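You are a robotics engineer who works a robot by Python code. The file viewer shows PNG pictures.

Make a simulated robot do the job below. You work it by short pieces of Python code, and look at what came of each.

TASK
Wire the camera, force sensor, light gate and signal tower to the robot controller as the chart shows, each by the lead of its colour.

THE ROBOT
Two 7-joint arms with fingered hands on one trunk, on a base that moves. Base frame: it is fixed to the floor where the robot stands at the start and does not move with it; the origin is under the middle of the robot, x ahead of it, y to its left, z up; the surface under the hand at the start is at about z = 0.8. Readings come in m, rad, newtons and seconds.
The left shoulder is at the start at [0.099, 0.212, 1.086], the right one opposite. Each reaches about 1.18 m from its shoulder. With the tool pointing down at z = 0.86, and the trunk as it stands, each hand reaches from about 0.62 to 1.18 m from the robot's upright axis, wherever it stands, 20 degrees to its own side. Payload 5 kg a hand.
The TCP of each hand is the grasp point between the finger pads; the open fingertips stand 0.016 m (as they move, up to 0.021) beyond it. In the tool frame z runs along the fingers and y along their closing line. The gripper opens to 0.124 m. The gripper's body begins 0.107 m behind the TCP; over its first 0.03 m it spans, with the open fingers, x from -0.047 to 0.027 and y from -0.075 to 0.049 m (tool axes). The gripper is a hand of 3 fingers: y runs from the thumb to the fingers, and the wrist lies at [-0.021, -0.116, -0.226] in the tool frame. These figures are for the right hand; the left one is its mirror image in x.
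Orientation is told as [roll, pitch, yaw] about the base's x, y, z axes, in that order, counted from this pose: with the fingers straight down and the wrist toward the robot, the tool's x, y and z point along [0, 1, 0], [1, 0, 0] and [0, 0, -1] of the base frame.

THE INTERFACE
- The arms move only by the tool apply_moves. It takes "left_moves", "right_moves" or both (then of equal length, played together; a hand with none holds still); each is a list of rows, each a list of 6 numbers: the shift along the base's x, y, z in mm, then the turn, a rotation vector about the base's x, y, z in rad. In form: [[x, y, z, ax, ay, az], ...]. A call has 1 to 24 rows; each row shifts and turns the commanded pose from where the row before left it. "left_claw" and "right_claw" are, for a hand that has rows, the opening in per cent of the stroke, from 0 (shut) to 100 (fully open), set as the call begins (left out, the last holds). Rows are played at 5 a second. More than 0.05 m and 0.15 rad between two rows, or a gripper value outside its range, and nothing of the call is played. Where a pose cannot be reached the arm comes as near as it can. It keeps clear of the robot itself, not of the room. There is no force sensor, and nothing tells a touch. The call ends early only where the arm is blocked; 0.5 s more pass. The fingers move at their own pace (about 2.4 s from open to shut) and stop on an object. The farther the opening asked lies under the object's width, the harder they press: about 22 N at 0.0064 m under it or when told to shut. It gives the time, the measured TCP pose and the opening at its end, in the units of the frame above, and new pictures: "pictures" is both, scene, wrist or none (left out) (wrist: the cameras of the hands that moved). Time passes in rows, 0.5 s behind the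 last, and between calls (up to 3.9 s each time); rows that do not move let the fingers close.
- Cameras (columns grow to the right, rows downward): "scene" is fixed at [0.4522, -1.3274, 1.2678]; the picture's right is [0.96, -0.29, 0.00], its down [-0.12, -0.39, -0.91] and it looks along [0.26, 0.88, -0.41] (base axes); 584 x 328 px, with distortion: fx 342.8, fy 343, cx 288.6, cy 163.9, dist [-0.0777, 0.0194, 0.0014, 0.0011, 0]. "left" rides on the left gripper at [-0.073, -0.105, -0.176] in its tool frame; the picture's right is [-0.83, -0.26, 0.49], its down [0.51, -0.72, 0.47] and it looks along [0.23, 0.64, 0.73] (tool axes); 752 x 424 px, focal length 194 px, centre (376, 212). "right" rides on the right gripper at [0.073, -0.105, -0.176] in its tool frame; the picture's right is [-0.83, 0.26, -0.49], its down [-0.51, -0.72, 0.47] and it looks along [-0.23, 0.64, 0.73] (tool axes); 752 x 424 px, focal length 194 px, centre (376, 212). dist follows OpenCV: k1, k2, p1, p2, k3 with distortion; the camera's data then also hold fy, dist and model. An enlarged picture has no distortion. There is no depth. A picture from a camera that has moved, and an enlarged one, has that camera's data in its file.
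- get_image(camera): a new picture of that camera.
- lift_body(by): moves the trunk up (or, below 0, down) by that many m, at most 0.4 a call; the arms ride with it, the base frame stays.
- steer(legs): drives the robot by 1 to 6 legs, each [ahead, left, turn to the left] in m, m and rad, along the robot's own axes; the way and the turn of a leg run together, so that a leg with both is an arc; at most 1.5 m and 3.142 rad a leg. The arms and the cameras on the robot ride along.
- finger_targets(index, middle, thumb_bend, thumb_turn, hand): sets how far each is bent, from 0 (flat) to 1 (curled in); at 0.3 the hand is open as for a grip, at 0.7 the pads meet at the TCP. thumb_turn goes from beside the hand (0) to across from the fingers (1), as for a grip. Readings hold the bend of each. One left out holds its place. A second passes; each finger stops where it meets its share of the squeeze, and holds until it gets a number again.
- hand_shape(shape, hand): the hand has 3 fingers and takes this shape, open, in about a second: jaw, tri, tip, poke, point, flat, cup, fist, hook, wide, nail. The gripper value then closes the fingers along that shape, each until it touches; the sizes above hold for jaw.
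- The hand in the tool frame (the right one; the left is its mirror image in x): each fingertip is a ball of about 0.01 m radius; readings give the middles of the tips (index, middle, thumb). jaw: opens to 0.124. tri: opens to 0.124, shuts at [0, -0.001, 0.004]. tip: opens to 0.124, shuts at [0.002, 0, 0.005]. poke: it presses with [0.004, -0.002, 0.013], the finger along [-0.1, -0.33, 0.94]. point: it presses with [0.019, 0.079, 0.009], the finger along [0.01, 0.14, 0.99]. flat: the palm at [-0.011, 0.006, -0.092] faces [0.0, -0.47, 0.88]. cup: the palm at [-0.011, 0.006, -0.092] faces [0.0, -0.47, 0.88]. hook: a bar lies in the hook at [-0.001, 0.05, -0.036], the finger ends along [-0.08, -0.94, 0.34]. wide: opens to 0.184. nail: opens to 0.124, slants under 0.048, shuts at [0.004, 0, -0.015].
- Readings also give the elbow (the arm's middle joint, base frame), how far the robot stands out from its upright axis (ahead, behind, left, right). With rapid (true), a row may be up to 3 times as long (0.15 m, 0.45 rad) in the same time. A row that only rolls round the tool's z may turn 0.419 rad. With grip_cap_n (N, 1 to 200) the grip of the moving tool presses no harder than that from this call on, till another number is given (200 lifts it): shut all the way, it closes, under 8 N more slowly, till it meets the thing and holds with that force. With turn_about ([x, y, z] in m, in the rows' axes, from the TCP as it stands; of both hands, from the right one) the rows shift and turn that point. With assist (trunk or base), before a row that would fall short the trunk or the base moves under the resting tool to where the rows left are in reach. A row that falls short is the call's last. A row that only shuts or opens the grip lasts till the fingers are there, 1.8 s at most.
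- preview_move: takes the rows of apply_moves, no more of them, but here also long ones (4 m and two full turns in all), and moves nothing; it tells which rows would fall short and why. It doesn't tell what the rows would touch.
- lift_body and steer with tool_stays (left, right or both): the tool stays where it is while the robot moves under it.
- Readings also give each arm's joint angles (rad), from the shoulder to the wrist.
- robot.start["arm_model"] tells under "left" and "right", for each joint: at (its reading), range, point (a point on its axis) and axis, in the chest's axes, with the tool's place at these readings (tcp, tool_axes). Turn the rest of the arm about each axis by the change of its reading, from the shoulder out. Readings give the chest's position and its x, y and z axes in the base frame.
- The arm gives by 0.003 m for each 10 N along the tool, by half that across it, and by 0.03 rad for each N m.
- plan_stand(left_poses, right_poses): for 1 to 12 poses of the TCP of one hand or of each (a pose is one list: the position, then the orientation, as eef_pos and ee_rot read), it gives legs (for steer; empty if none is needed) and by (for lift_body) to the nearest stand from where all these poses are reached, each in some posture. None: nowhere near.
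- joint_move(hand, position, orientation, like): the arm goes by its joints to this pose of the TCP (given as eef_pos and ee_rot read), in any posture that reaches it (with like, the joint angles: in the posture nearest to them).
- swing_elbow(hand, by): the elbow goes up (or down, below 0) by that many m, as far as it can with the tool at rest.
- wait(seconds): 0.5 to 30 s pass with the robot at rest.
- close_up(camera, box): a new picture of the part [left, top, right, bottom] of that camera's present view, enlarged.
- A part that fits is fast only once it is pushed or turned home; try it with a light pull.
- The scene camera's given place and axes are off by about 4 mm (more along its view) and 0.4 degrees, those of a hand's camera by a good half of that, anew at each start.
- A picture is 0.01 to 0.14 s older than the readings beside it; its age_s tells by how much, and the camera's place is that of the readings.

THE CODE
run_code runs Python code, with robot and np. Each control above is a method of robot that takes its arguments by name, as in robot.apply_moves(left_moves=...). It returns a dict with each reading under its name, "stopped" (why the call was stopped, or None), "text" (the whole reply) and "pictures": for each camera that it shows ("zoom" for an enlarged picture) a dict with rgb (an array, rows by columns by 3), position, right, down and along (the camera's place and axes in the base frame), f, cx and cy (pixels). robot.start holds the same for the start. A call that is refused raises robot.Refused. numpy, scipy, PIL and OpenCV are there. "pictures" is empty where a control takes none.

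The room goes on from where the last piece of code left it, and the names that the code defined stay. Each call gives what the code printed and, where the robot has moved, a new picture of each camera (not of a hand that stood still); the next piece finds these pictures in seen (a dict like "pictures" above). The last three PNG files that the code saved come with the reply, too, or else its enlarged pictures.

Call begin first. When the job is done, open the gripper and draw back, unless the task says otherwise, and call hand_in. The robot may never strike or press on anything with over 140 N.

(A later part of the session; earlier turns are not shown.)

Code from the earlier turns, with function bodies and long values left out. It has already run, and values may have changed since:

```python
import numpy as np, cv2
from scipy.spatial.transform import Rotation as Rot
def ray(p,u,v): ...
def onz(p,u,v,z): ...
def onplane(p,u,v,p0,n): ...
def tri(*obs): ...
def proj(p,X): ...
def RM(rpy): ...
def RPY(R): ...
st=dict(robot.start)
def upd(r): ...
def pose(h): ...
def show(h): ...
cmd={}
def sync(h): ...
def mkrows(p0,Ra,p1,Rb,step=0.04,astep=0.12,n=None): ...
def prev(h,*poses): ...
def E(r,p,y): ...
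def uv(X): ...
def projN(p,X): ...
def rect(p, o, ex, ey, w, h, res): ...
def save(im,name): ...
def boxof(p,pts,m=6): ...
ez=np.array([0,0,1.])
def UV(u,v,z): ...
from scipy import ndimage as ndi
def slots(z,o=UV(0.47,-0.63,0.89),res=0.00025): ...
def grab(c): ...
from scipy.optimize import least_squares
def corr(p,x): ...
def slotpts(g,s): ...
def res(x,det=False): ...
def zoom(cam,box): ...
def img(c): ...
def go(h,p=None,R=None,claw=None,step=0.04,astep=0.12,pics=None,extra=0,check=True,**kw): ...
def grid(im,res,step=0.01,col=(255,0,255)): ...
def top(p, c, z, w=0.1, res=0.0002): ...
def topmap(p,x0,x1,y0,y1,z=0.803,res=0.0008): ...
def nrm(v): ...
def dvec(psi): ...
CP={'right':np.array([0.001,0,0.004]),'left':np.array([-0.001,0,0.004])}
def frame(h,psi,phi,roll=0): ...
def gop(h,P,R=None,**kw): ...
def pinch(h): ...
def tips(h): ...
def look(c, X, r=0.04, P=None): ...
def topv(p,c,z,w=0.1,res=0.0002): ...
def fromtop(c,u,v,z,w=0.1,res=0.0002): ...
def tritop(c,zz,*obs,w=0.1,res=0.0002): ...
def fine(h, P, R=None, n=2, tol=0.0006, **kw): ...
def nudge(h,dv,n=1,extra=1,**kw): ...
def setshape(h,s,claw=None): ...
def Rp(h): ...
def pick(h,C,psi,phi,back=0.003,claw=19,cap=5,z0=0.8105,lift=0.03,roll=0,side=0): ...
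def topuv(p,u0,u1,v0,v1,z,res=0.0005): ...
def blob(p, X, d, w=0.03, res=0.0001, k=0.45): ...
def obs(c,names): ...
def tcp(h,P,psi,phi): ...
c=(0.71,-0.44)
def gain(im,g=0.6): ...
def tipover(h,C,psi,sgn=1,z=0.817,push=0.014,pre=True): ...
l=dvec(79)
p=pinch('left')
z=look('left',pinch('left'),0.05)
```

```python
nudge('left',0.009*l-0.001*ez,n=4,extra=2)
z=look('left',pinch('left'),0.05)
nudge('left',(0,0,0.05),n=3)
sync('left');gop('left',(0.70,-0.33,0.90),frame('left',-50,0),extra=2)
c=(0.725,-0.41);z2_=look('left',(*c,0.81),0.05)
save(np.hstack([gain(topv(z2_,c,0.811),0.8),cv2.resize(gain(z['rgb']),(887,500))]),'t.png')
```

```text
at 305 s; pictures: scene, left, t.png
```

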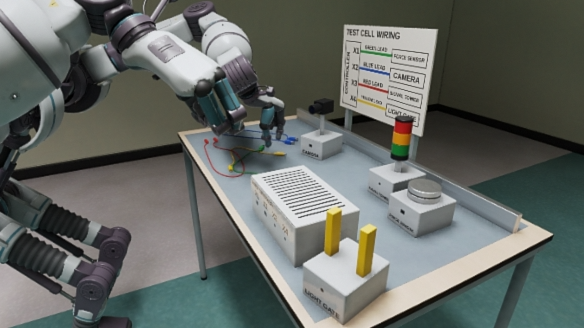

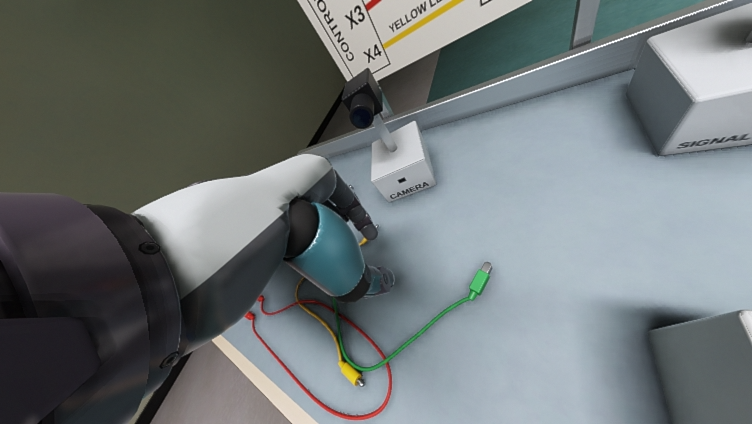

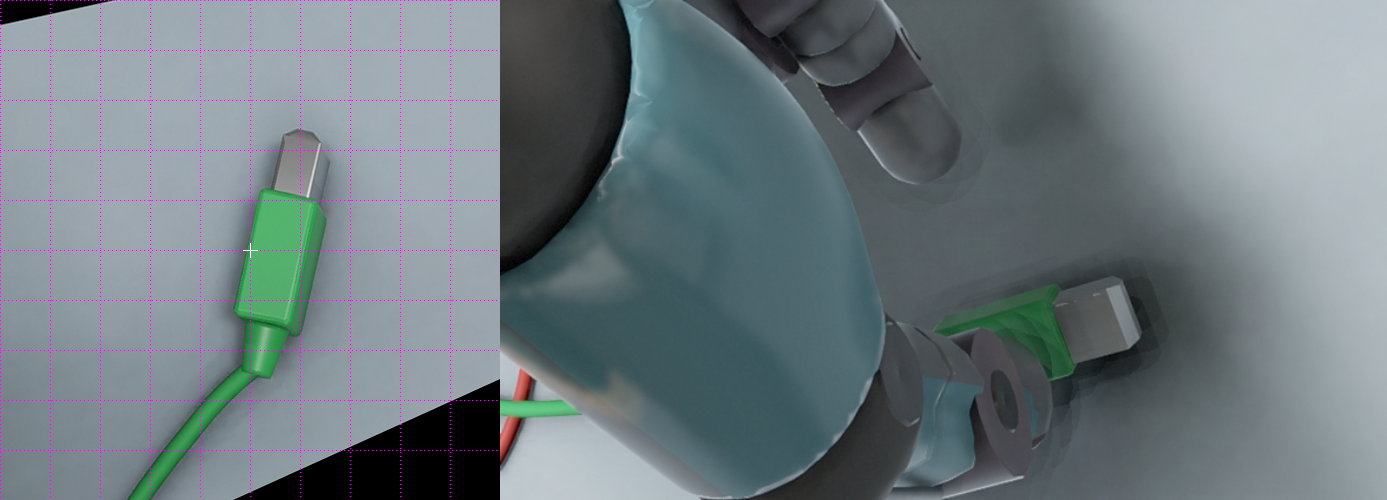

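```python
def tipover(h,C,psi,sgn=1):
    P=np.array([C[0],C[1],0.8148]);l=dvec(psi+90)*sgn
    sync(h);gop(h,P+(0,0,0.04),frame(h,psi,0),claw=30)
    fine(h,P+0.008*l,frame(h,psi,0),step=0.01,n=1)
    nudge(h,0.007*l,n=2,extra=0)
    nudge(h,0.013*l+0.008*ez,n=5,extra=0)
    nudge(h,0.010*l-0.002*ez,n=4,extra=2)
tipover('left',(0.723,-0.416),-12,-1)
z=look('left',pinch('left'),0.05)
nudge('left',(0,0,0.05),n=3)
sync('left');gop('left',(0.70,-0.35,0.90),frame('left',-50,0),extra=2)
c=(0.72,-0.43);z2_=look('left',(*c,0.81),0.05)
save(np.hstack([gain(topv(z2_,c,0.811),0.8),cv2.resize(gain(z['rgb']),(887,500))]),'t.png')
```

```text
left pinch [ 0.7205 -0.4228  0.8145] err mm [-0.8  1.1 -0.3]
  track err mm [ 1.6 -0.8  2.8] deg [ 0.4 -0.4  0.1]
at 316 s; pictures: scene, left, t.png
```

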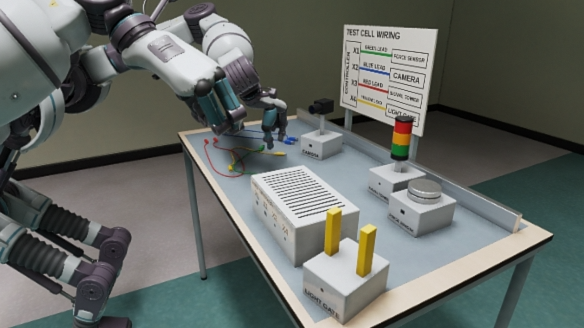

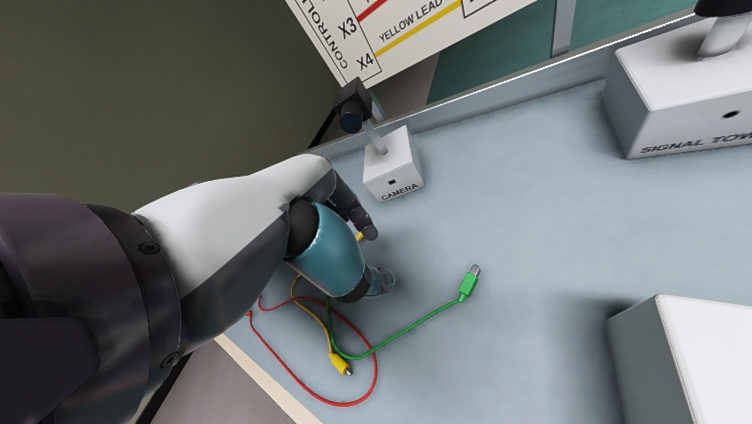

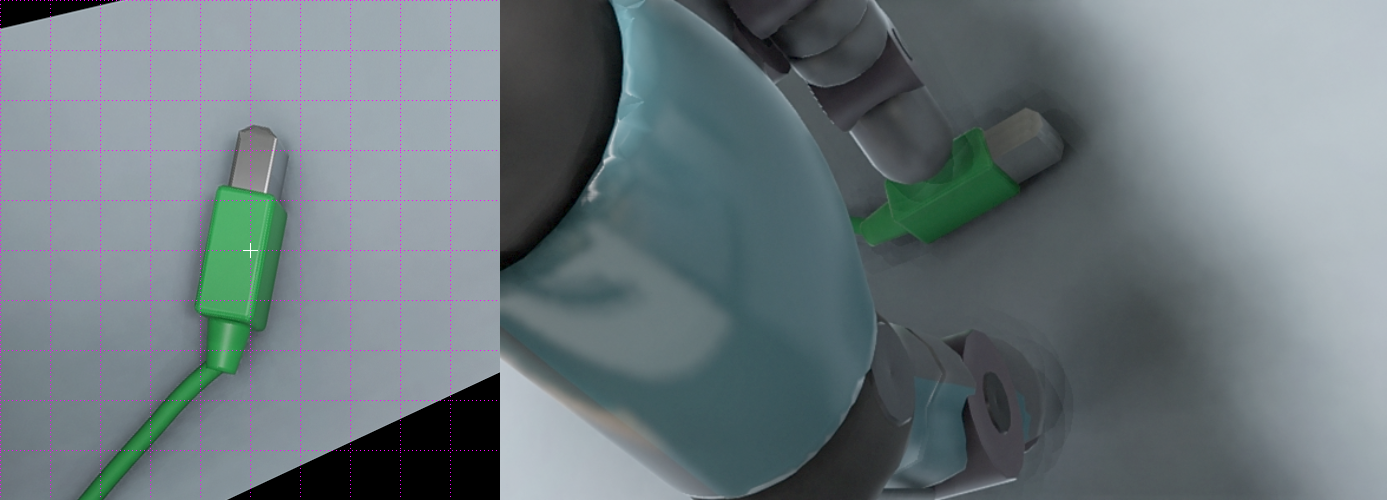

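```python
sync('left');gop('left',(0.74,0.0,0.95),frame('left',-90,15),extra=2)
P=img('left');save(topmap(P,0.45,0.9,-0.5,0.1),'map.png')
c=(0.70,-0.13);z=look('left',(*c,0.81),0.06);save(np.hstack([topv(z,c,0.816,0.12),cv2.resize(z['rgb'],(1064,600))]),'t.png')
```

```text
track err mm [-2.4 -3.1 -2.2] deg [0.1 0.2 0. ]
at 319 s; pictures: scene, left, map.png, t.png
```

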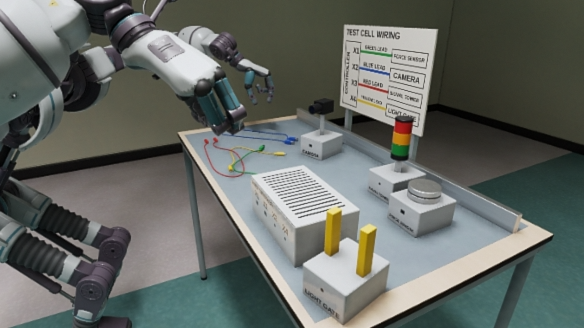

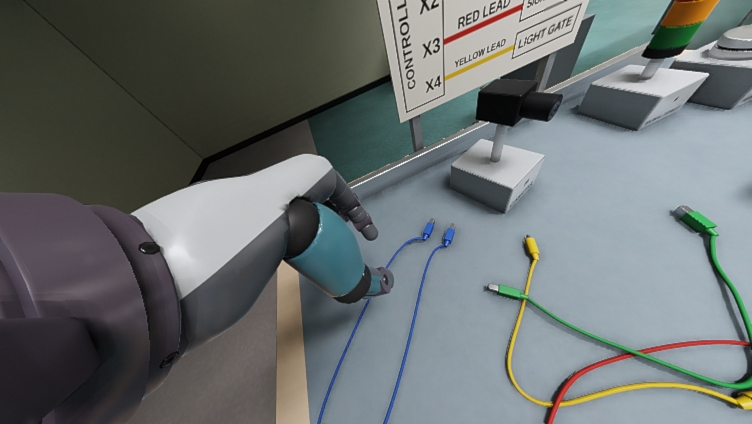

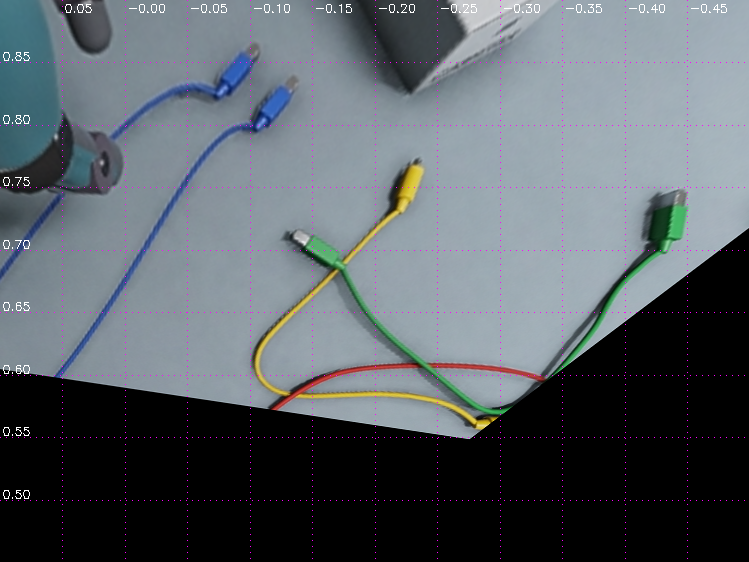

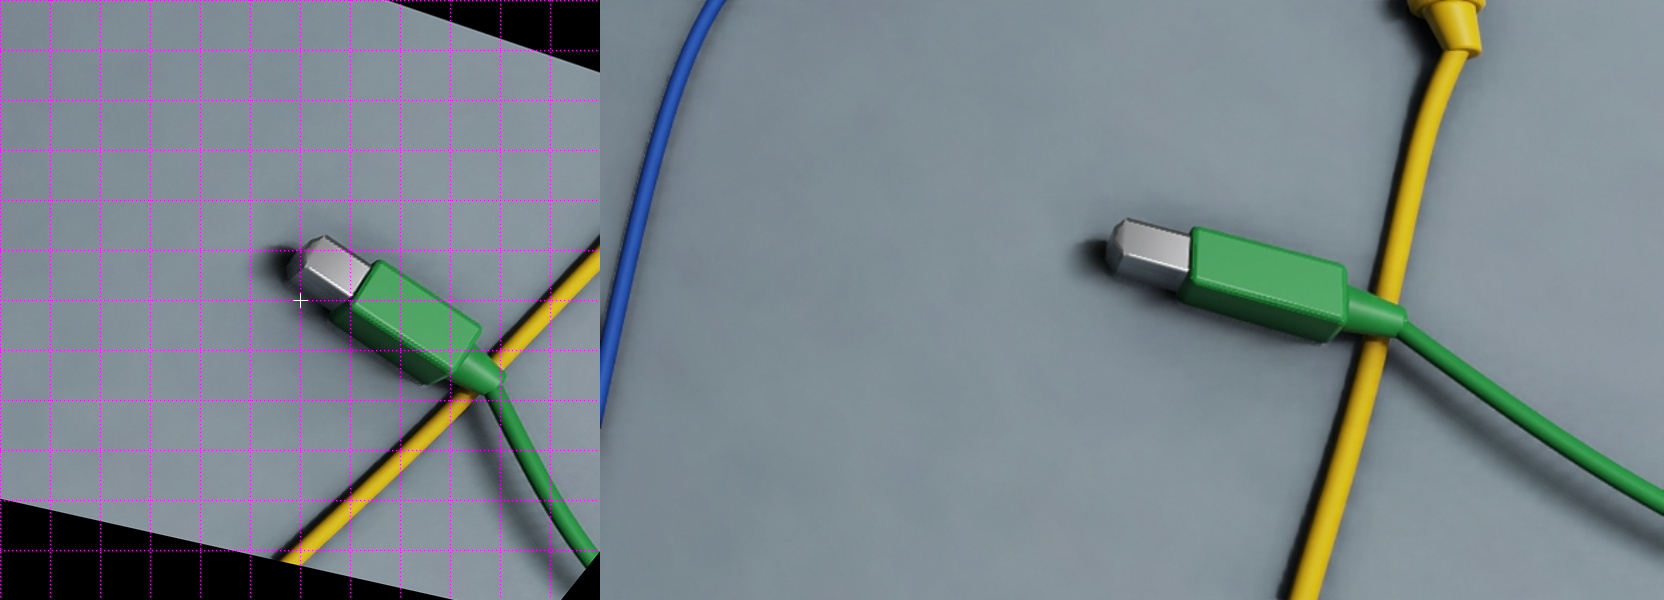

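```python
def boxpts(s0,s1,w,n): return np.array([[s,a*w,b*n] for s in(s0,s1) for a,b in((1,1),(-1,1),(-1,-1),(1,-1))])
BE=[(0,1),(1,2),(2,3),(3,0),(4,5),(5,6),(6,7),(7,4),(0,4),(1,5),(2,6),(3,7)]
def ring(s,r,k=16): return np.array([[s,r*np.cos(t),r*np.sin(t)] for t in np.arange(k+1)*2*np.pi/k])
def wire(kind):
    L=[]
    if kind=='rect':
        for B in(boxpts(0,-.025,.008,.0055),boxpts(.010,0,.006,.00375)): L+=[B[list(e)] for e in BE]
        L+=[boxpts(.012,0,.0042,.002)[[0,1,2,3,0]],ring(-.034,.0028)]
    else:
        L+=[ring(0,.0065),ring(-.025,.0065),ring(0,.0027),ring(.0085,.0027),ring(.010,.0013),ring(-.034,.0028)]
    return L
# a plug pose is (F, M): F the middle of the body's front, M columns = axis, wide, narrow
def draw(p,F,M,kind='rect',g=0.7,col=(255,0,255)):
    im=gain(p['rgb'],g).copy()
    for l in wire(kind):
        q=projN(p,F+l@M.T);cv2.polylines(im,[np.round(q*8).astype(np.int32)],False,col,1,cv2.LINE_AA,3)
    return im
def standing(F,psi): a=dvec(psi);return np.array([F[0],F[1],0.808]),np.array([a,ez,np.cross(a,ez)]).T
def totool(h,F,M): p,R=pose(h);return R.T@(F-p),R.T@M
def toworld(h,f,m): p,R=pose(h);return p+R@f,R@m
F,M=standing((0.7038,-0.1432),55.4)
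im0=draw(z,F,M)
C=F-0.0045*M[:,0]
pick('left',C,55.4+180,30,back=0,claw=16,cap=8,z0=0.8135,lift=0)
inA=totool('left',F,M)
z=look('left',pinch('left'),0.035);im1=draw(z,F,M)
nudge('left',(0,0,0.03),n=4);print(st['left_gripper_width'],st['left_fingertips'])
z=look('left',pinch('left'),0.035);im2=draw(z,*toworld('left',*inA))
zs=look('scene',pinch('left'),0.03);im3=cv2.resize(draw(zs,*toworld('left',*inA)),(752,424))
save(np.vstack([np.hstack([im0,im1]),np.hstack([im2,im3])]),'t.png')
```

```text
track err mm [ 1.3  3.3 -1.5] deg [-0.1  0.2  0.2]
  track err mm [ 1.8 -0.7  2.4] deg [ 0.1 -0.1 -0.1]
  track err mm [ 2.  -1.5 -1.7] deg [ 0.2 -0.1 -0.1]
left pinch [ 0.7033 -0.1484  0.8258] err mm [ 2.  -1.5 -1.7]
[ 0.7009 -0.1454  0.8183] [0.818  0.8171]
0 [ 0.7006 -0.1447  0.8175] [0.8172 0.8163]
1 [ 0.7002 -0.1457  0.8154] [0.8151 0.8142]
2 [ 0.7002 -0.1454  0.8151] [0.8148 0.8139]
shut [ 0.7004 -0.1452  0.8142] 0.008 [-0.0033, 0.0137, 0.0061] [-0.0014, -0.0149, 0.0025]
0.008 [[-0.0033, 0.0137, 0.0061], [0.0122, -0.0043, -0.0648], [-0.0014, -0.0149, 0.0025]]
at 329 s; pictures: scene, left, t.png
```

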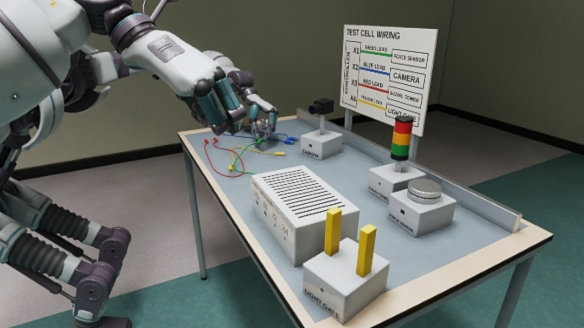

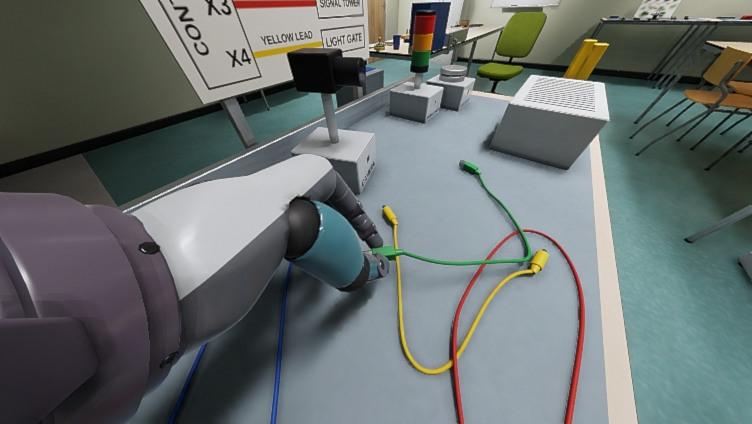

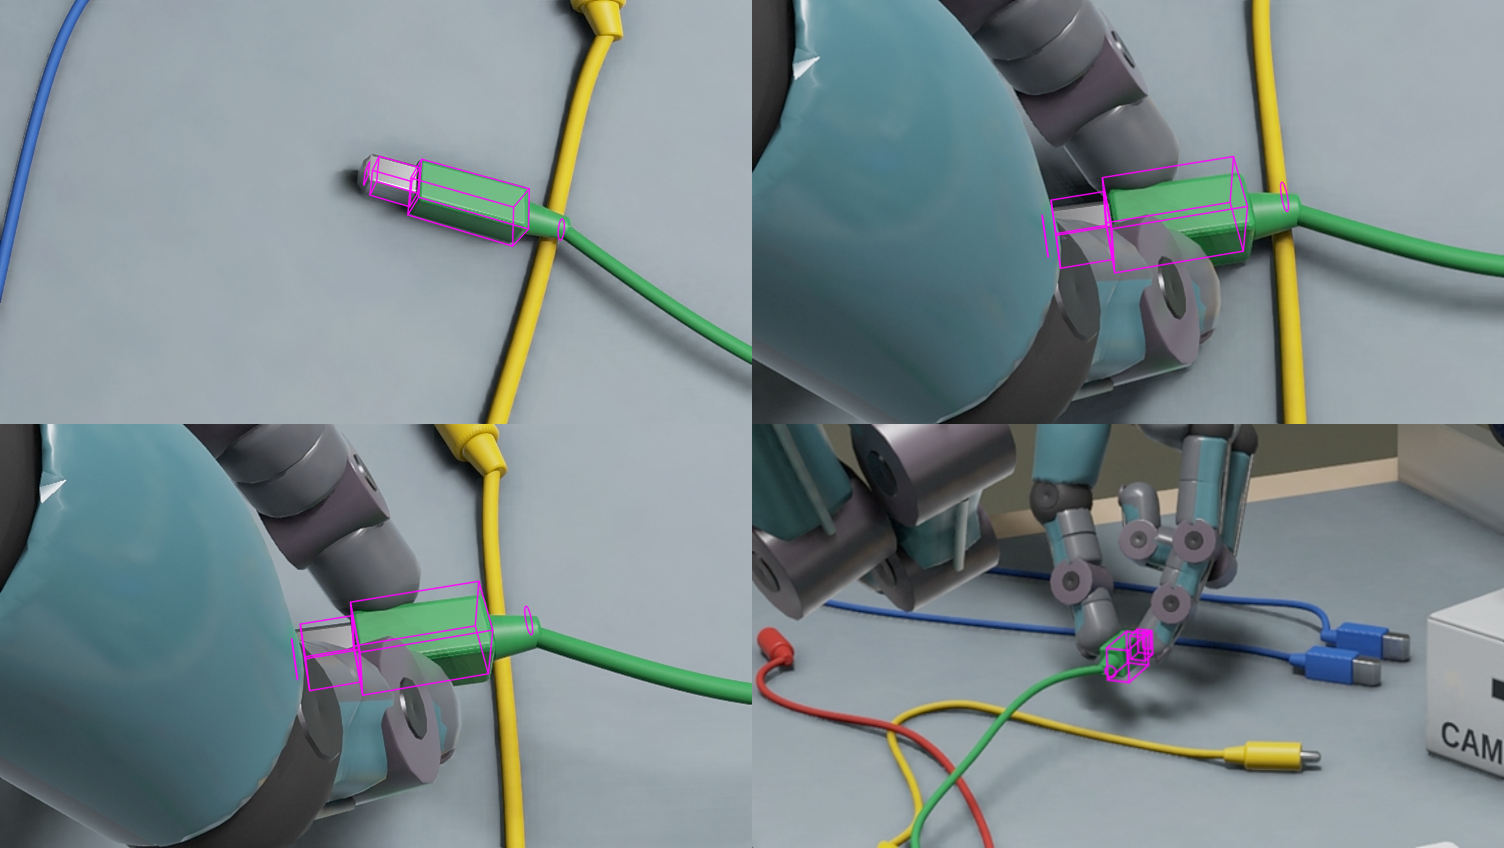

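```python
def frame2(h,d,up,phi):
    f=np.radians(phi);d=nrm(d);up=nrm(up-d*(up@d))
    z=np.sin(f)*d-np.cos(f)*up;x=(np.cos(f)*d+np.sin(f)*up)*(1 if h=='right' else -1)
    return np.array([x,np.cross(z,x),z]).T@Rp(h).T
def hopose(psi,back):
    a=dvec(psi);e=dvec(psi-90);b=np.radians(back);w=np.cos(b)*ez+np.sin(b)*e
    return np.array([a,w,np.cross(a,w)]).T
def holdpose(h,F,M,fm): R=M@fm[1].T;return F-R@fm[0],R
def takepose(F,M,s=-0.019,phi=35,off=0):
    up=-M[:,2];R=frame2('right',M[:,0],up,phi);return F+s*M[:,0]-off*R[:,2]-R@CP['right'],R
setshape('right','tip',24);sync('right');sync('left')
HF=np.array([0.66,-0.30,0.98]);HM=hopose(80,30)
print(HM)
prev('left',(pose('left')[0]+(0,-0.03,0.1),pose('left')[1]),holdpose('left',HF,HM,inA))
prev('right',takepose(HF,HM,off=0.15),takepose(HF,HM))
```

```text
[[ 0.1736  0.4924  0.8529]
 [ 0.9848 -0.0868 -0.1504]
 [ 0.      0.866  -0.5   ]]
every row is in reach
left fingertips at the last pose, as now bent (base frame): [[0.673, -0.308, 0.979], [0.687, -0.263, 1.037], [0.649, -0.303, 0.994]]
right hand would fall short: row 1, 2 (row 1: joint 4 at its end (1 is at the shoulder); short by 0.256 m and 0.873 rad; another posture of the arm reaches the last pose; with assist the robot looks for a place from which the rows are in reach)
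right fingertips at the last pose, as now bent (base frame): [[0.668, -0.323, 1.005], [0.608, -0.358, 0.997], [0.644, -0.317, 0.962]]
at 333 s; pictures: scene, right
```

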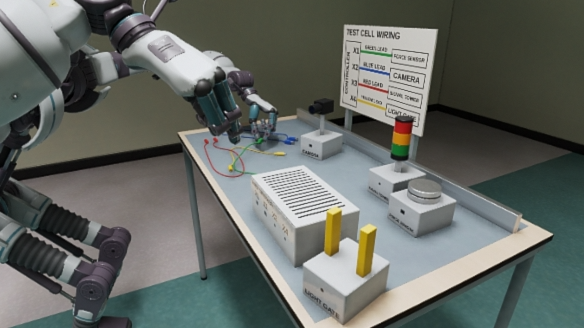

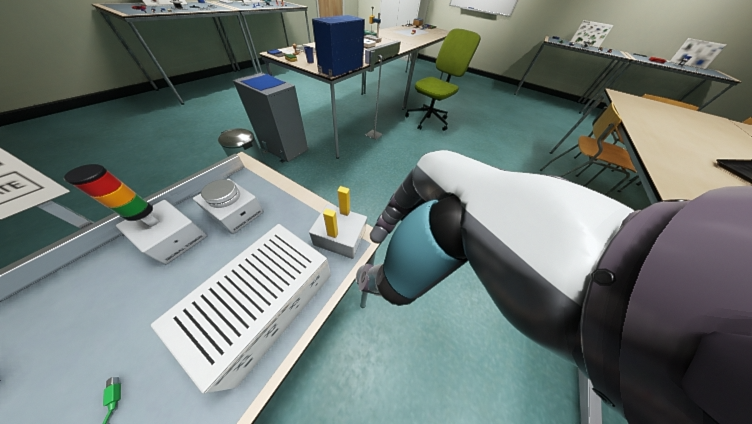

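```python
for HF,HM in [(np.array([0.80,-0.45,1.0]),hopose(75,30)),(np.array([0.82,-0.45,1.0]),hopose(70,35))]:
    prev('left',(pose('left')[0]+(0,-0.03,0.15),pose('left')[1]),holdpose('left',HF,HM,inA))
    prev('right',takepose(HF+(0,-0.2,0.08),HM,off=0.0),takepose(HF,HM,off=0.07),takepose(HF,HM))
```

```text
every row is in reach
left fingertips at the last pose, as now bent (base frame): [[0.813, -0.459, 0.999], [0.83, -0.415, 1.057], [0.789, -0.452, 1.014]]
every row is in reach
right fingertips at the last pose, as now bent (base frame): [[0.806, -0.473, 1.025], [0.743, -0.503, 1.017], [0.783, -0.465, 0.982]]
every row is in reach
left fingertips at the last pose, as now bent (base frame): [[0.832, -0.46, 0.998], [0.858, -0.42, 1.055], [0.81, -0.452, 1.015]]
every row is in reach
right fingertips at the last pose, as now bent (base frame): [[0.825, -0.474, 1.024], [0.76, -0.499, 1.02], [0.8, -0.463, 0.983]]
at 333 s; pictures: scene
```

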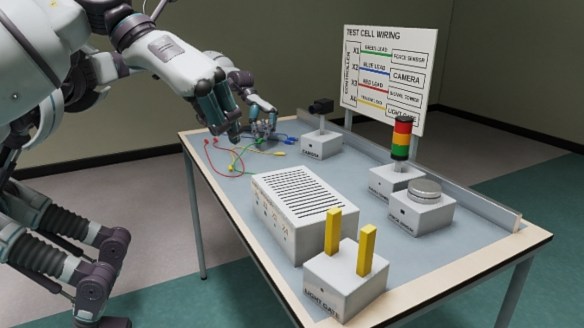

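```python
HF,HM=np.array([0.80,-0.45,1.0]),hopose(75,30)
pA,RA=holdpose('left',HF,HM,inA)
sync('left');go('left',(0.68,-0.22,1.0),step=0.02)
go('left',(0.74,-0.40,1.03),RA,step=0.025,astep=0.08)
go('left',pA,RA,step=0.02,extra=3)
sync('right');go('right',*takepose(HF+(0,-0.2,0.08),HM,off=0.05))
go('right',*takepose(HF,HM,off=0.07),extra=3)
print(st['left_gripper_width']);show('right');show('left')
Fw,Mw=toworld('left',*inA)
zl=look('left',Fw-0.012*Mw[:,0],0.03);zr=look('right',Fw-0.012*Mw[:,0],0.03);zs=look('scene',Fw,0.05)
save(np.vstack([np.hstack([draw(zl,Fw,Mw),draw(zr,Fw,Mw)]),np.hstack([gain(zl['rgb']),gain(zr['rgb'])])]),'t.png')
```

```text
track err mm [-1.7  0.1  3.2] deg [-0.1  0.   0.2]
  track err mm [-1.1 -2.1  2.5] deg [-0.  -0.   0.2]
0.0074
right pos [ 0.7301 -0.498   1.0277] rpy deg [ 44.8 -60.8 -26. ] w 0.0316 q [-0.627, 1.984, 1.016, 2.154, -0.712, -0.848, 2.611]
left pos [ 0.803  -0.4533  1.0086] rpy deg [-27.7  28.1  -9.3] w 0.0074 q [2.532, 0.237, -1.808, 1.131, 2.033, -1.148, 1.077]
at 345 s; pictures: scene, right, left, t.png
```

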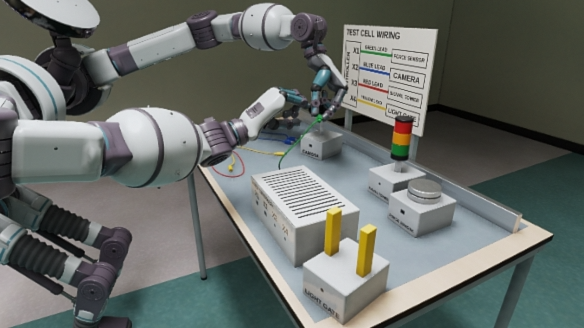

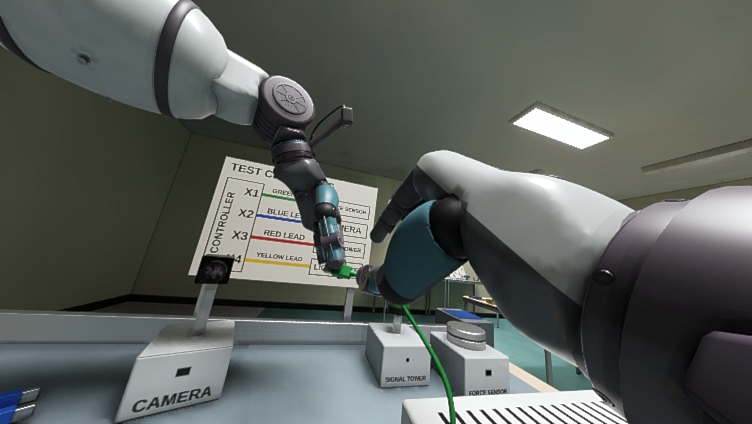

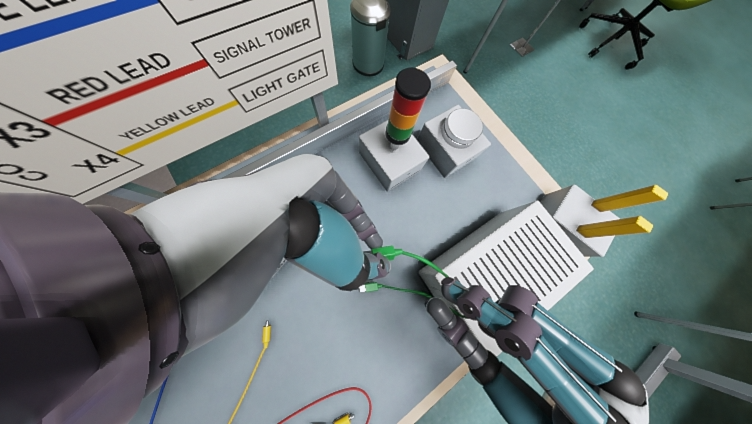

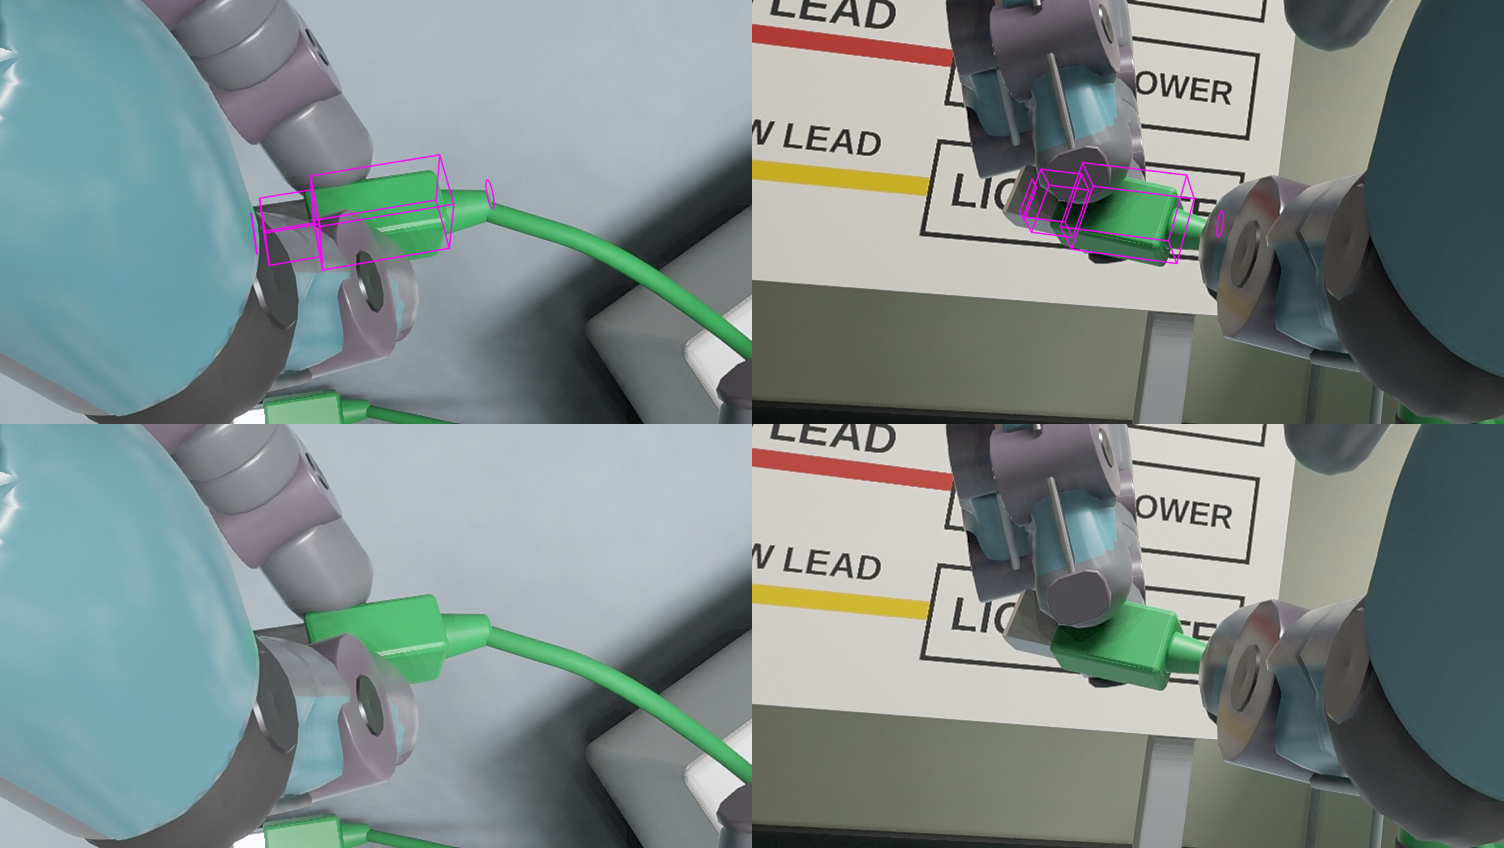

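```python
from scipy.spatial import ConvexHull
def cmask(p,col):
    h=cv2.cvtColor(cv2.GaussianBlur(np.ascontiguousarray(p['rgb']),(0,0),0.8),cv2.COLOR_RGB2HSV).astype(int);H,Sa,V=h[...,0],h[...,1],h[...,2]
    m={'green':(H>52)&(H<80)&(Sa>95),'blue':(H>104)&(H<125)&(Sa>130),'red':((H<8)|(H>172))&(Sa>130),'yellow':(H>17)&(H<34)&(Sa>130)}[col]&(V>25)
    return ndi.binary_opening(m,iterations=1)
def sdf(poly,Q):
    A=poly;B=np.roll(poly,-1,0);D=B-A;W=Q[:,None]-A[None]
    t=np.clip((W*D).sum(2)/((D*D).sum(1)+1e-12),0,1);d=np.linalg.norm(W-t[...,None]*D,axis=2).min(1)
    cr=D[None,:,0]*W[...,1]-D[None,:,1]*W[...,0]
    return np.where((cr>=0).all(1),-d,d)
rr=0.001
PARTS={'rect':[(boxpts(-rr,-.025+rr,.008-rr,.0055-rr),rr),(np.vstack([ring(-.025,.0042)[:-1],ring(-.034,.0028)[:-1]]),0)],
       'round':[(np.vstack([ring(0,.0065,24)[:-1],ring(-.025,.0065,24)[:-1]]),0),(np.vstack([ring(-.025,.0042)[:-1],ring(-.034,.0028)[:-1]]),0)]}
def sil(p,F,M,kind,Q):
    k=p['f']/((F-p['position'])@p['along']);ds=[]
    for pts,r in PARTS[kind]:
        q=projN(p,F+pts@M.T);ds.append(sdf(q[ConvexHull(q).vertices],Q)/k-r)
    return np.min(ds,0)
def fitplug(ps,F,M,kind,col,pts=(),prior=(0.004,0.2)):
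    Qs=[]
    for p in ps:
        m=cmask(p,col);cs,_=cv2.findContours(m.astype(np.uint8),cv2.RETR_EXTERNAL,cv2.CHAIN_APPROX_NONE)
        Q=np.vstack([c[:,0] for c in cs]).astype(float)[::2] if len(cs) else np.zeros((0,2))
        Qs.append(Q[sil(p,F,M,kind,Q)<0.005] if len(Q) else Q)
    Cc=np.array([-0.0125,0,0])
    def un(x):
        M2=M@Rot.from_rotvec(x[3:]).as_matrix();return F+M@Cc+M@x[:3]-M2@Cc,M2
    x=np.zeros(6)
    for sg in(0.002,0.001,0.0005,0.0003):
        def f(x):
            F2,M2=un(x);o=[]
            for p,Q in zip(ps,Qs):
                if not len(Q):continue
                k=p['f']/((F-p['position'])@p['along'])
                d=(sil(p,F2,M2,kind,Q)+0.5/k)/sg
                o.append(np.sign(d)*np.sqrt(np.log1p(d*d))*np.where(d>0,1,0.7)*np.sqrt(6000/k)*0.5)
            for p,u,v,X in pts:
                k=p['f']/((F-p['position'])@p['along']);o.append((proj(p,F2+M2@np.array(X))-(u,v))/k/sg*1.5)
            o.append(x/np.r_[[prior[0]]*3,[prior[1]]*3]);return np.concatenate(o)
        x=least_squares(f,x,x_scale=np.r_[[0.001]*3,[0.05]*3],diff_step=None).x
    print('fit shift mm (axis,wide,narrow)',(x[:3]*1000).round(1),'turn deg',np.degrees(x[3:]).round(1))
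    return un(x)
def board(ps,F,M,kind='rect',name='t.png',plain=False):
    ims=[cv2.resize(draw(p,F,M,kind),(752,424)) for p in ps]
    if plain: ims+=[cv2.resize(gain(p['rgb'],0.7),(752,424)) for p in ps]
    if len(ims)%2: ims.append(ims[0]*0)
    save(np.vstack([np.hstack(ims[i:i+2]) for i in range(0,len(ims),2)]),name)
F2,M2=fitplug([zl,zr],Fw,Mw,'rect','green')
board([zl,zr,zs],F2,M2)
```

```text
fit shift mm (axis,wide,narrow) [ 1.3 -1.6 -1. ] turn deg [-4.4  1.7  4.6]
at 345 s; pictures: t.png
```

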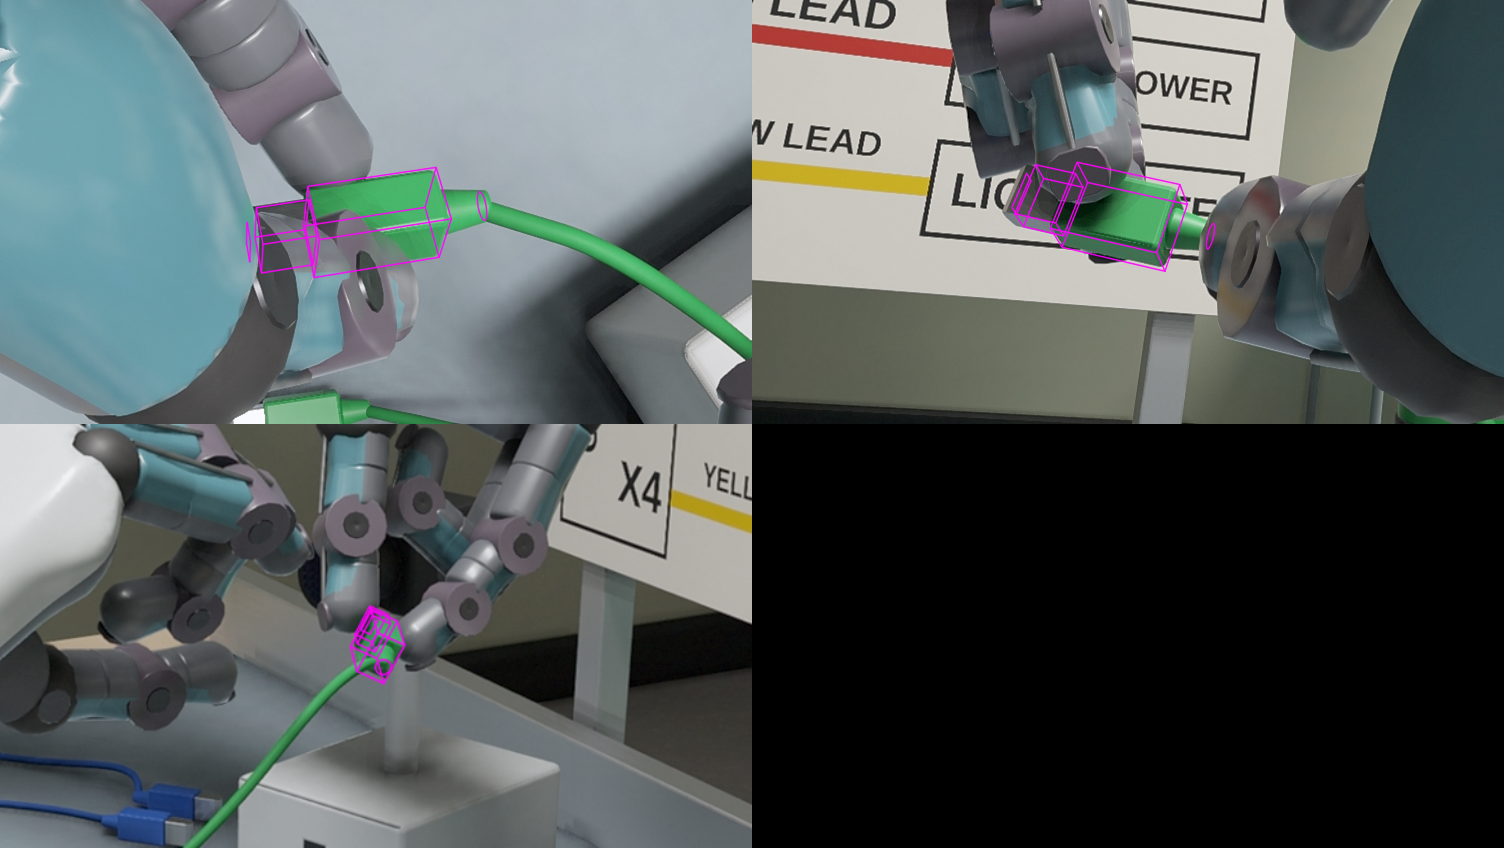

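```python
def wire(kind):
    L=[]
    if kind=='rect':
        for B in(boxpts(0,-.025,.008,.0055),boxpts(.011,0,.006,.00375)): L+=[B[list(e)] for e in BE]
        L+=[boxpts(.013,0,.0042,.002)[[0,1,2,3,0]],ring(-.034,.0028)]
    else:
        L+=[ring(0,.0065),ring(-.025,.0065),ring(0,.0027),ring(.0085,.0027),ring(.010,.0013),ring(-.034,.0028)]
    return L
inA=totool('left',F2,M2)
nudge('left',(0,0,0),extra=2,left_claw=0,grip_cap_n=12)
sync('right');go('right',*takepose(F2,M2,off=0.022),step=0.012,extra=3,claw=22)
def both(fm,h,kind,col,cams=('left','right'),r=0.03,plain=False):
    Fw,Mw=toworld(h,*fm);ps=[look(c,Fw-0.010*Mw[:,0],r) for c in cams]
    F2,M2=fitplug([p for p,c in zip(ps,cams) if c!='scene' or len(cams)<3],Fw,Mw,kind,col);board(ps,F2,M2,kind,plain=plain);return F2,M2,ps
F2,M2,ps=both(inA,'left','rect','green',('left','right','scene'))
print((tips('right')[[0,2]]-F2)@M2*1000,(tips('left')[[0,2]]-F2)@M2*1000)
```

```text
fit shift mm (axis,wide,narrow) [-0.7 -1.2  1.6] turn deg [ 4.2 -1.1  0.2]
[[-33.7487  21.4324 -21.9326]
 [-31.7611 -28.1432 -16.8729]] [[ -4.7083   8.4658  11.5105]
 [ -4.1195   8.7515 -16.4348]]
at 349 s; pictures: scene, right, t.png
```

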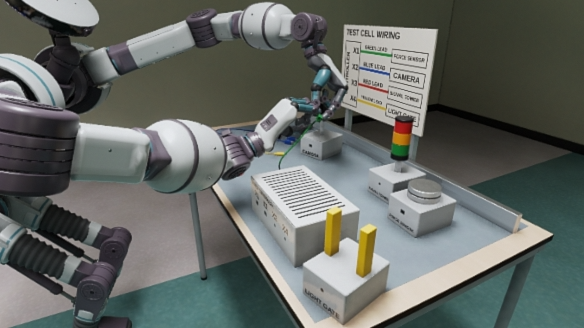

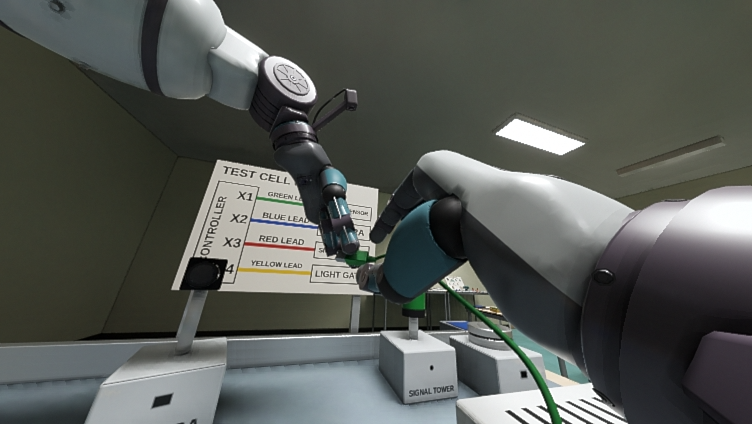

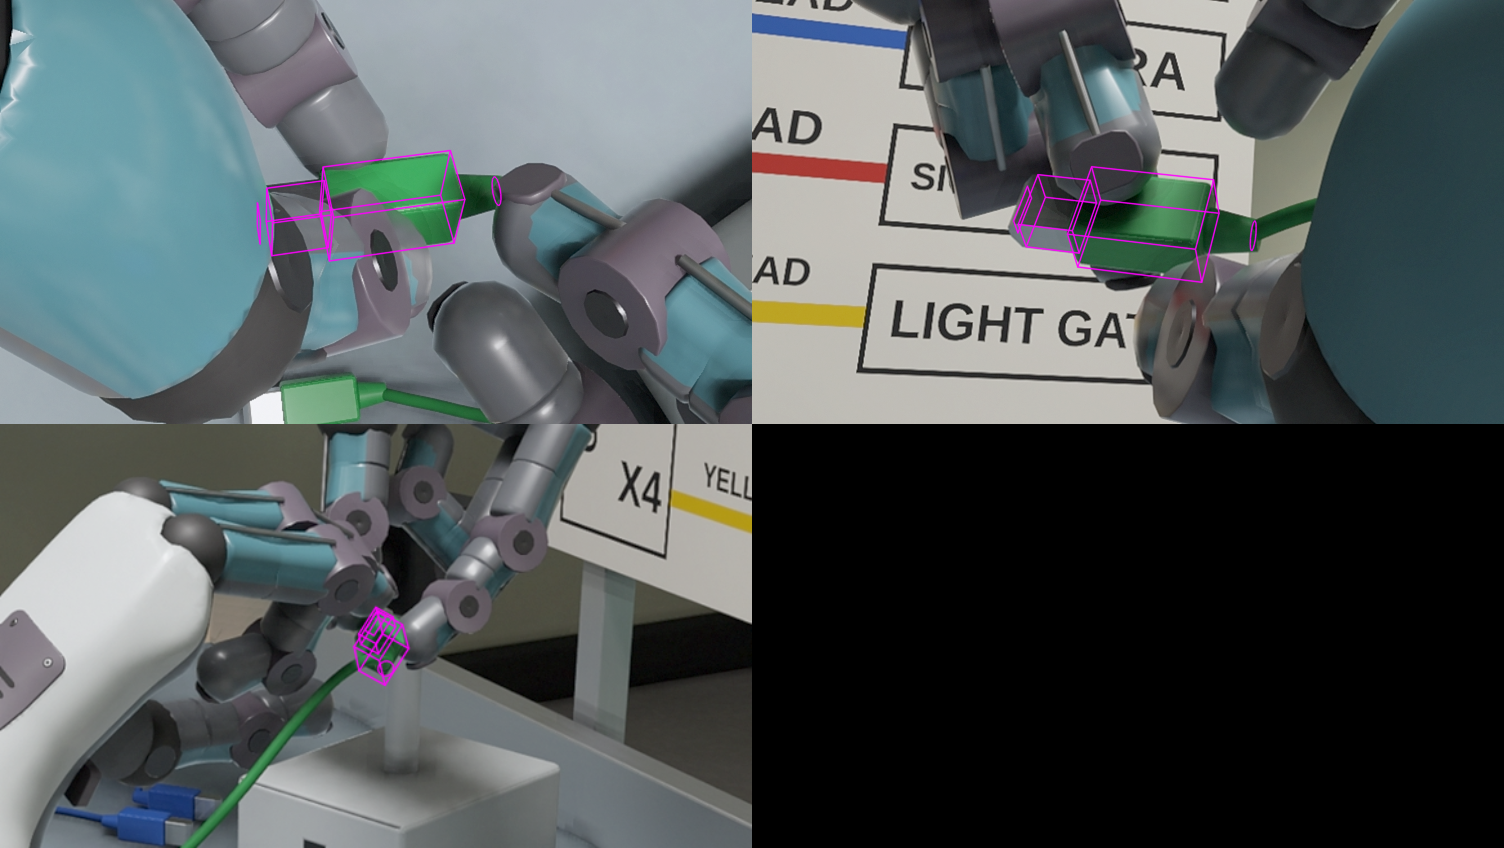

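```python
Fa,Ma=toworld('left',*inA)
Fm=(Fa+F2)/2;Mm=Rot.from_matrix([Ma,M2]).mean().as_matrix()
inA=totool('left',Fm,Mm)
sync('right');go('right',*takepose(Fm,Mm,off=0.0),step=0.006,extra=3)
print((tips('right')[[0,2]]-Fm)@Mm*1000)
F2,M2,ps=both(inA,'left','rect','green',('left','right','scene'))
print((tips('right')[[0,2]]-F2)@M2*1000,(tips('left')[[0,2]]-F2)@M2*1000)
```

```text
[[-18.7331  25.1066   0.2857]
 [-16.7587 -24.714    1.4232]]
fit shift mm (axis,wide,narrow) [ 0.6  1.  -0.3] turn deg [ 1.2 -1.3  0.3]
[[-19.2761  24.1865  -0.0478]
 [-17.4937 -25.6069   2.1275]] [[ -5.48     6.768   12.6533]
 [ -5.0239   6.6403 -14.5023]]
at 351 s; pictures: scene, right, t.png
```

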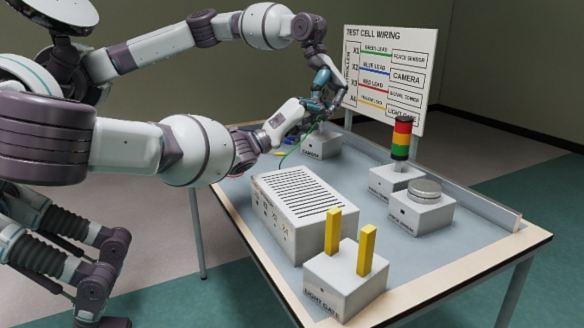

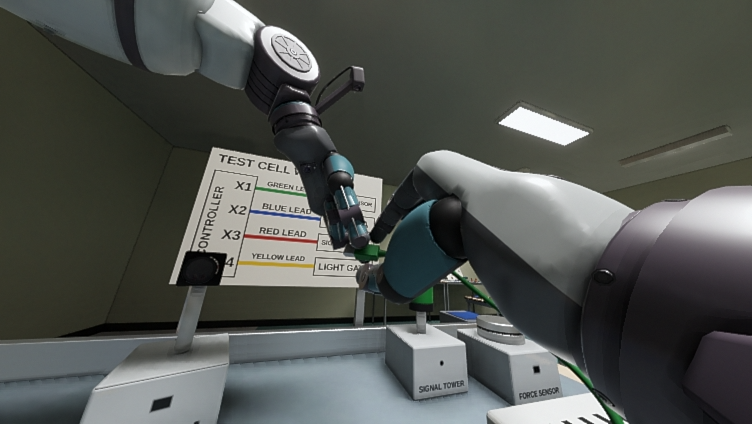

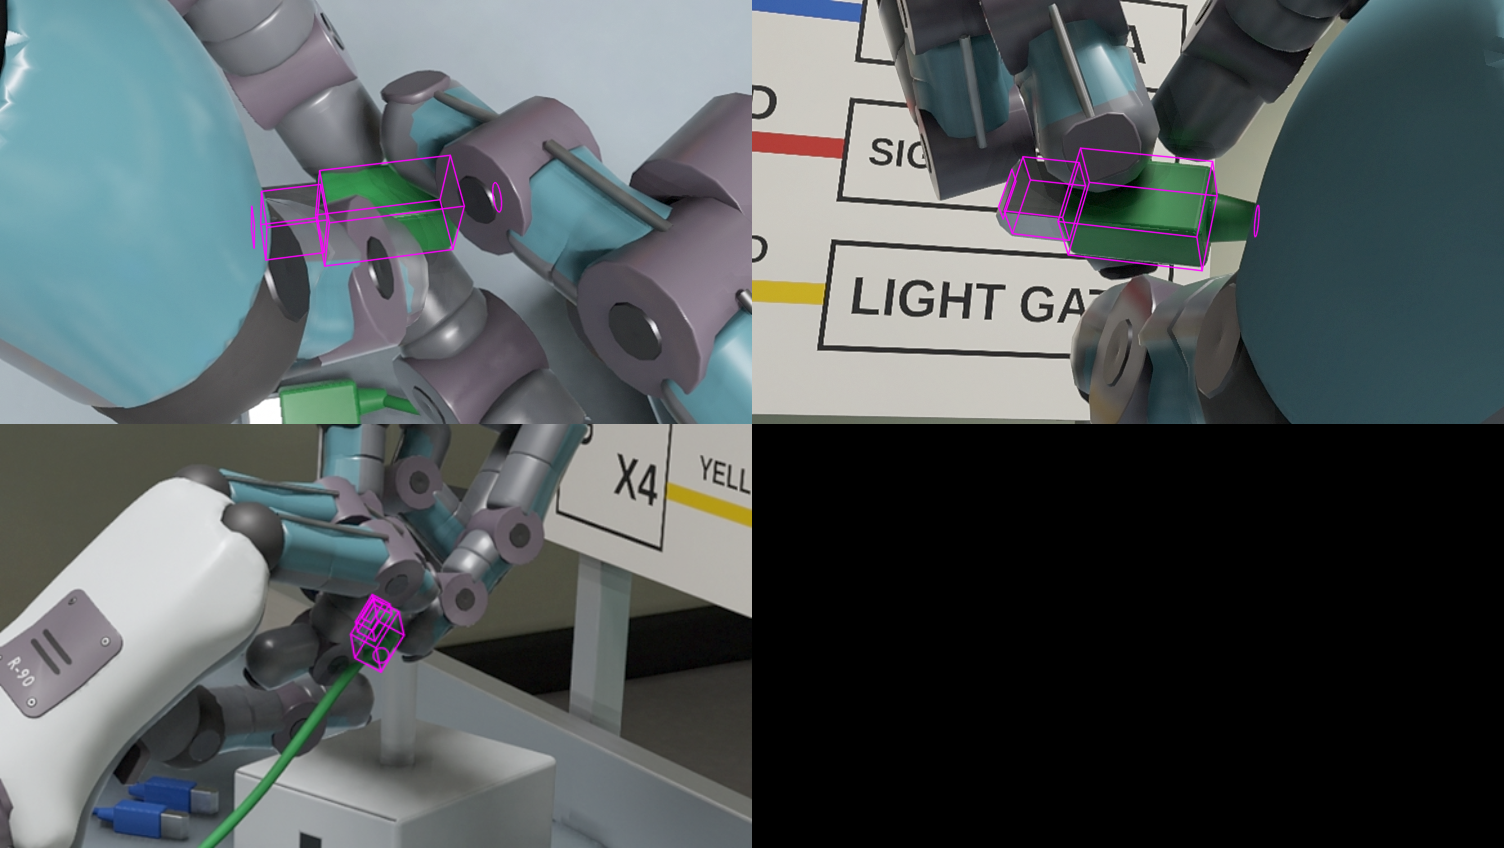

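```python
nudge('right',(0,0,0),extra=6,right_claw=0,grip_cap_n=8);print(st['right_gripper_width'],st['right_fingertips'])
print((tips('right')[[0,2]]-F2)@M2*1000)
inB=totool('right',F2,M2)
z0_=look('right',F2-0.01*M2[:,0],0.03)
sync('left');nudge('left',(0,0,0),extra=3,left_claw=20)
nudge('left',-0.03*cmd['left'][1][:,2]+0.02*M2[:,0],n=4)
nudge('right',(0,0,0),extra=2,right_claw=0,grip_cap_n=18);print(st['right_gripper_width'],st['right_fingertips'])
F2,M2,ps=both(inB,'right','rect','green',('left','right','scene'))
print((tips('right')[[0,2]]-F2)@M2*1000)
```

```text
0.0076 [[0.0034, 0.0137, 0.0068], [-0.0141, -0.0032, -0.0696], [-0.0005, -0.0166, 0.0042]]
[[-16.6991  14.3959   0.9965]
 [-18.6072 -16.1706   2.4491]]
0.0061 [[0.0029, 0.0124, 0.0059], [-0.0127, -0.0024, -0.0715], [-0.0005, -0.0166, 0.0042]]
fit shift mm (axis,wide,narrow) [-0.7 -1.5  0.1] turn deg [ 0.9  2.3 -2.9]
[[-17.5774  14.2605   0.1187]
 [-17.2723 -14.8971   2.3961]]
at 360 s; pictures: scene, right, left, t.png
```

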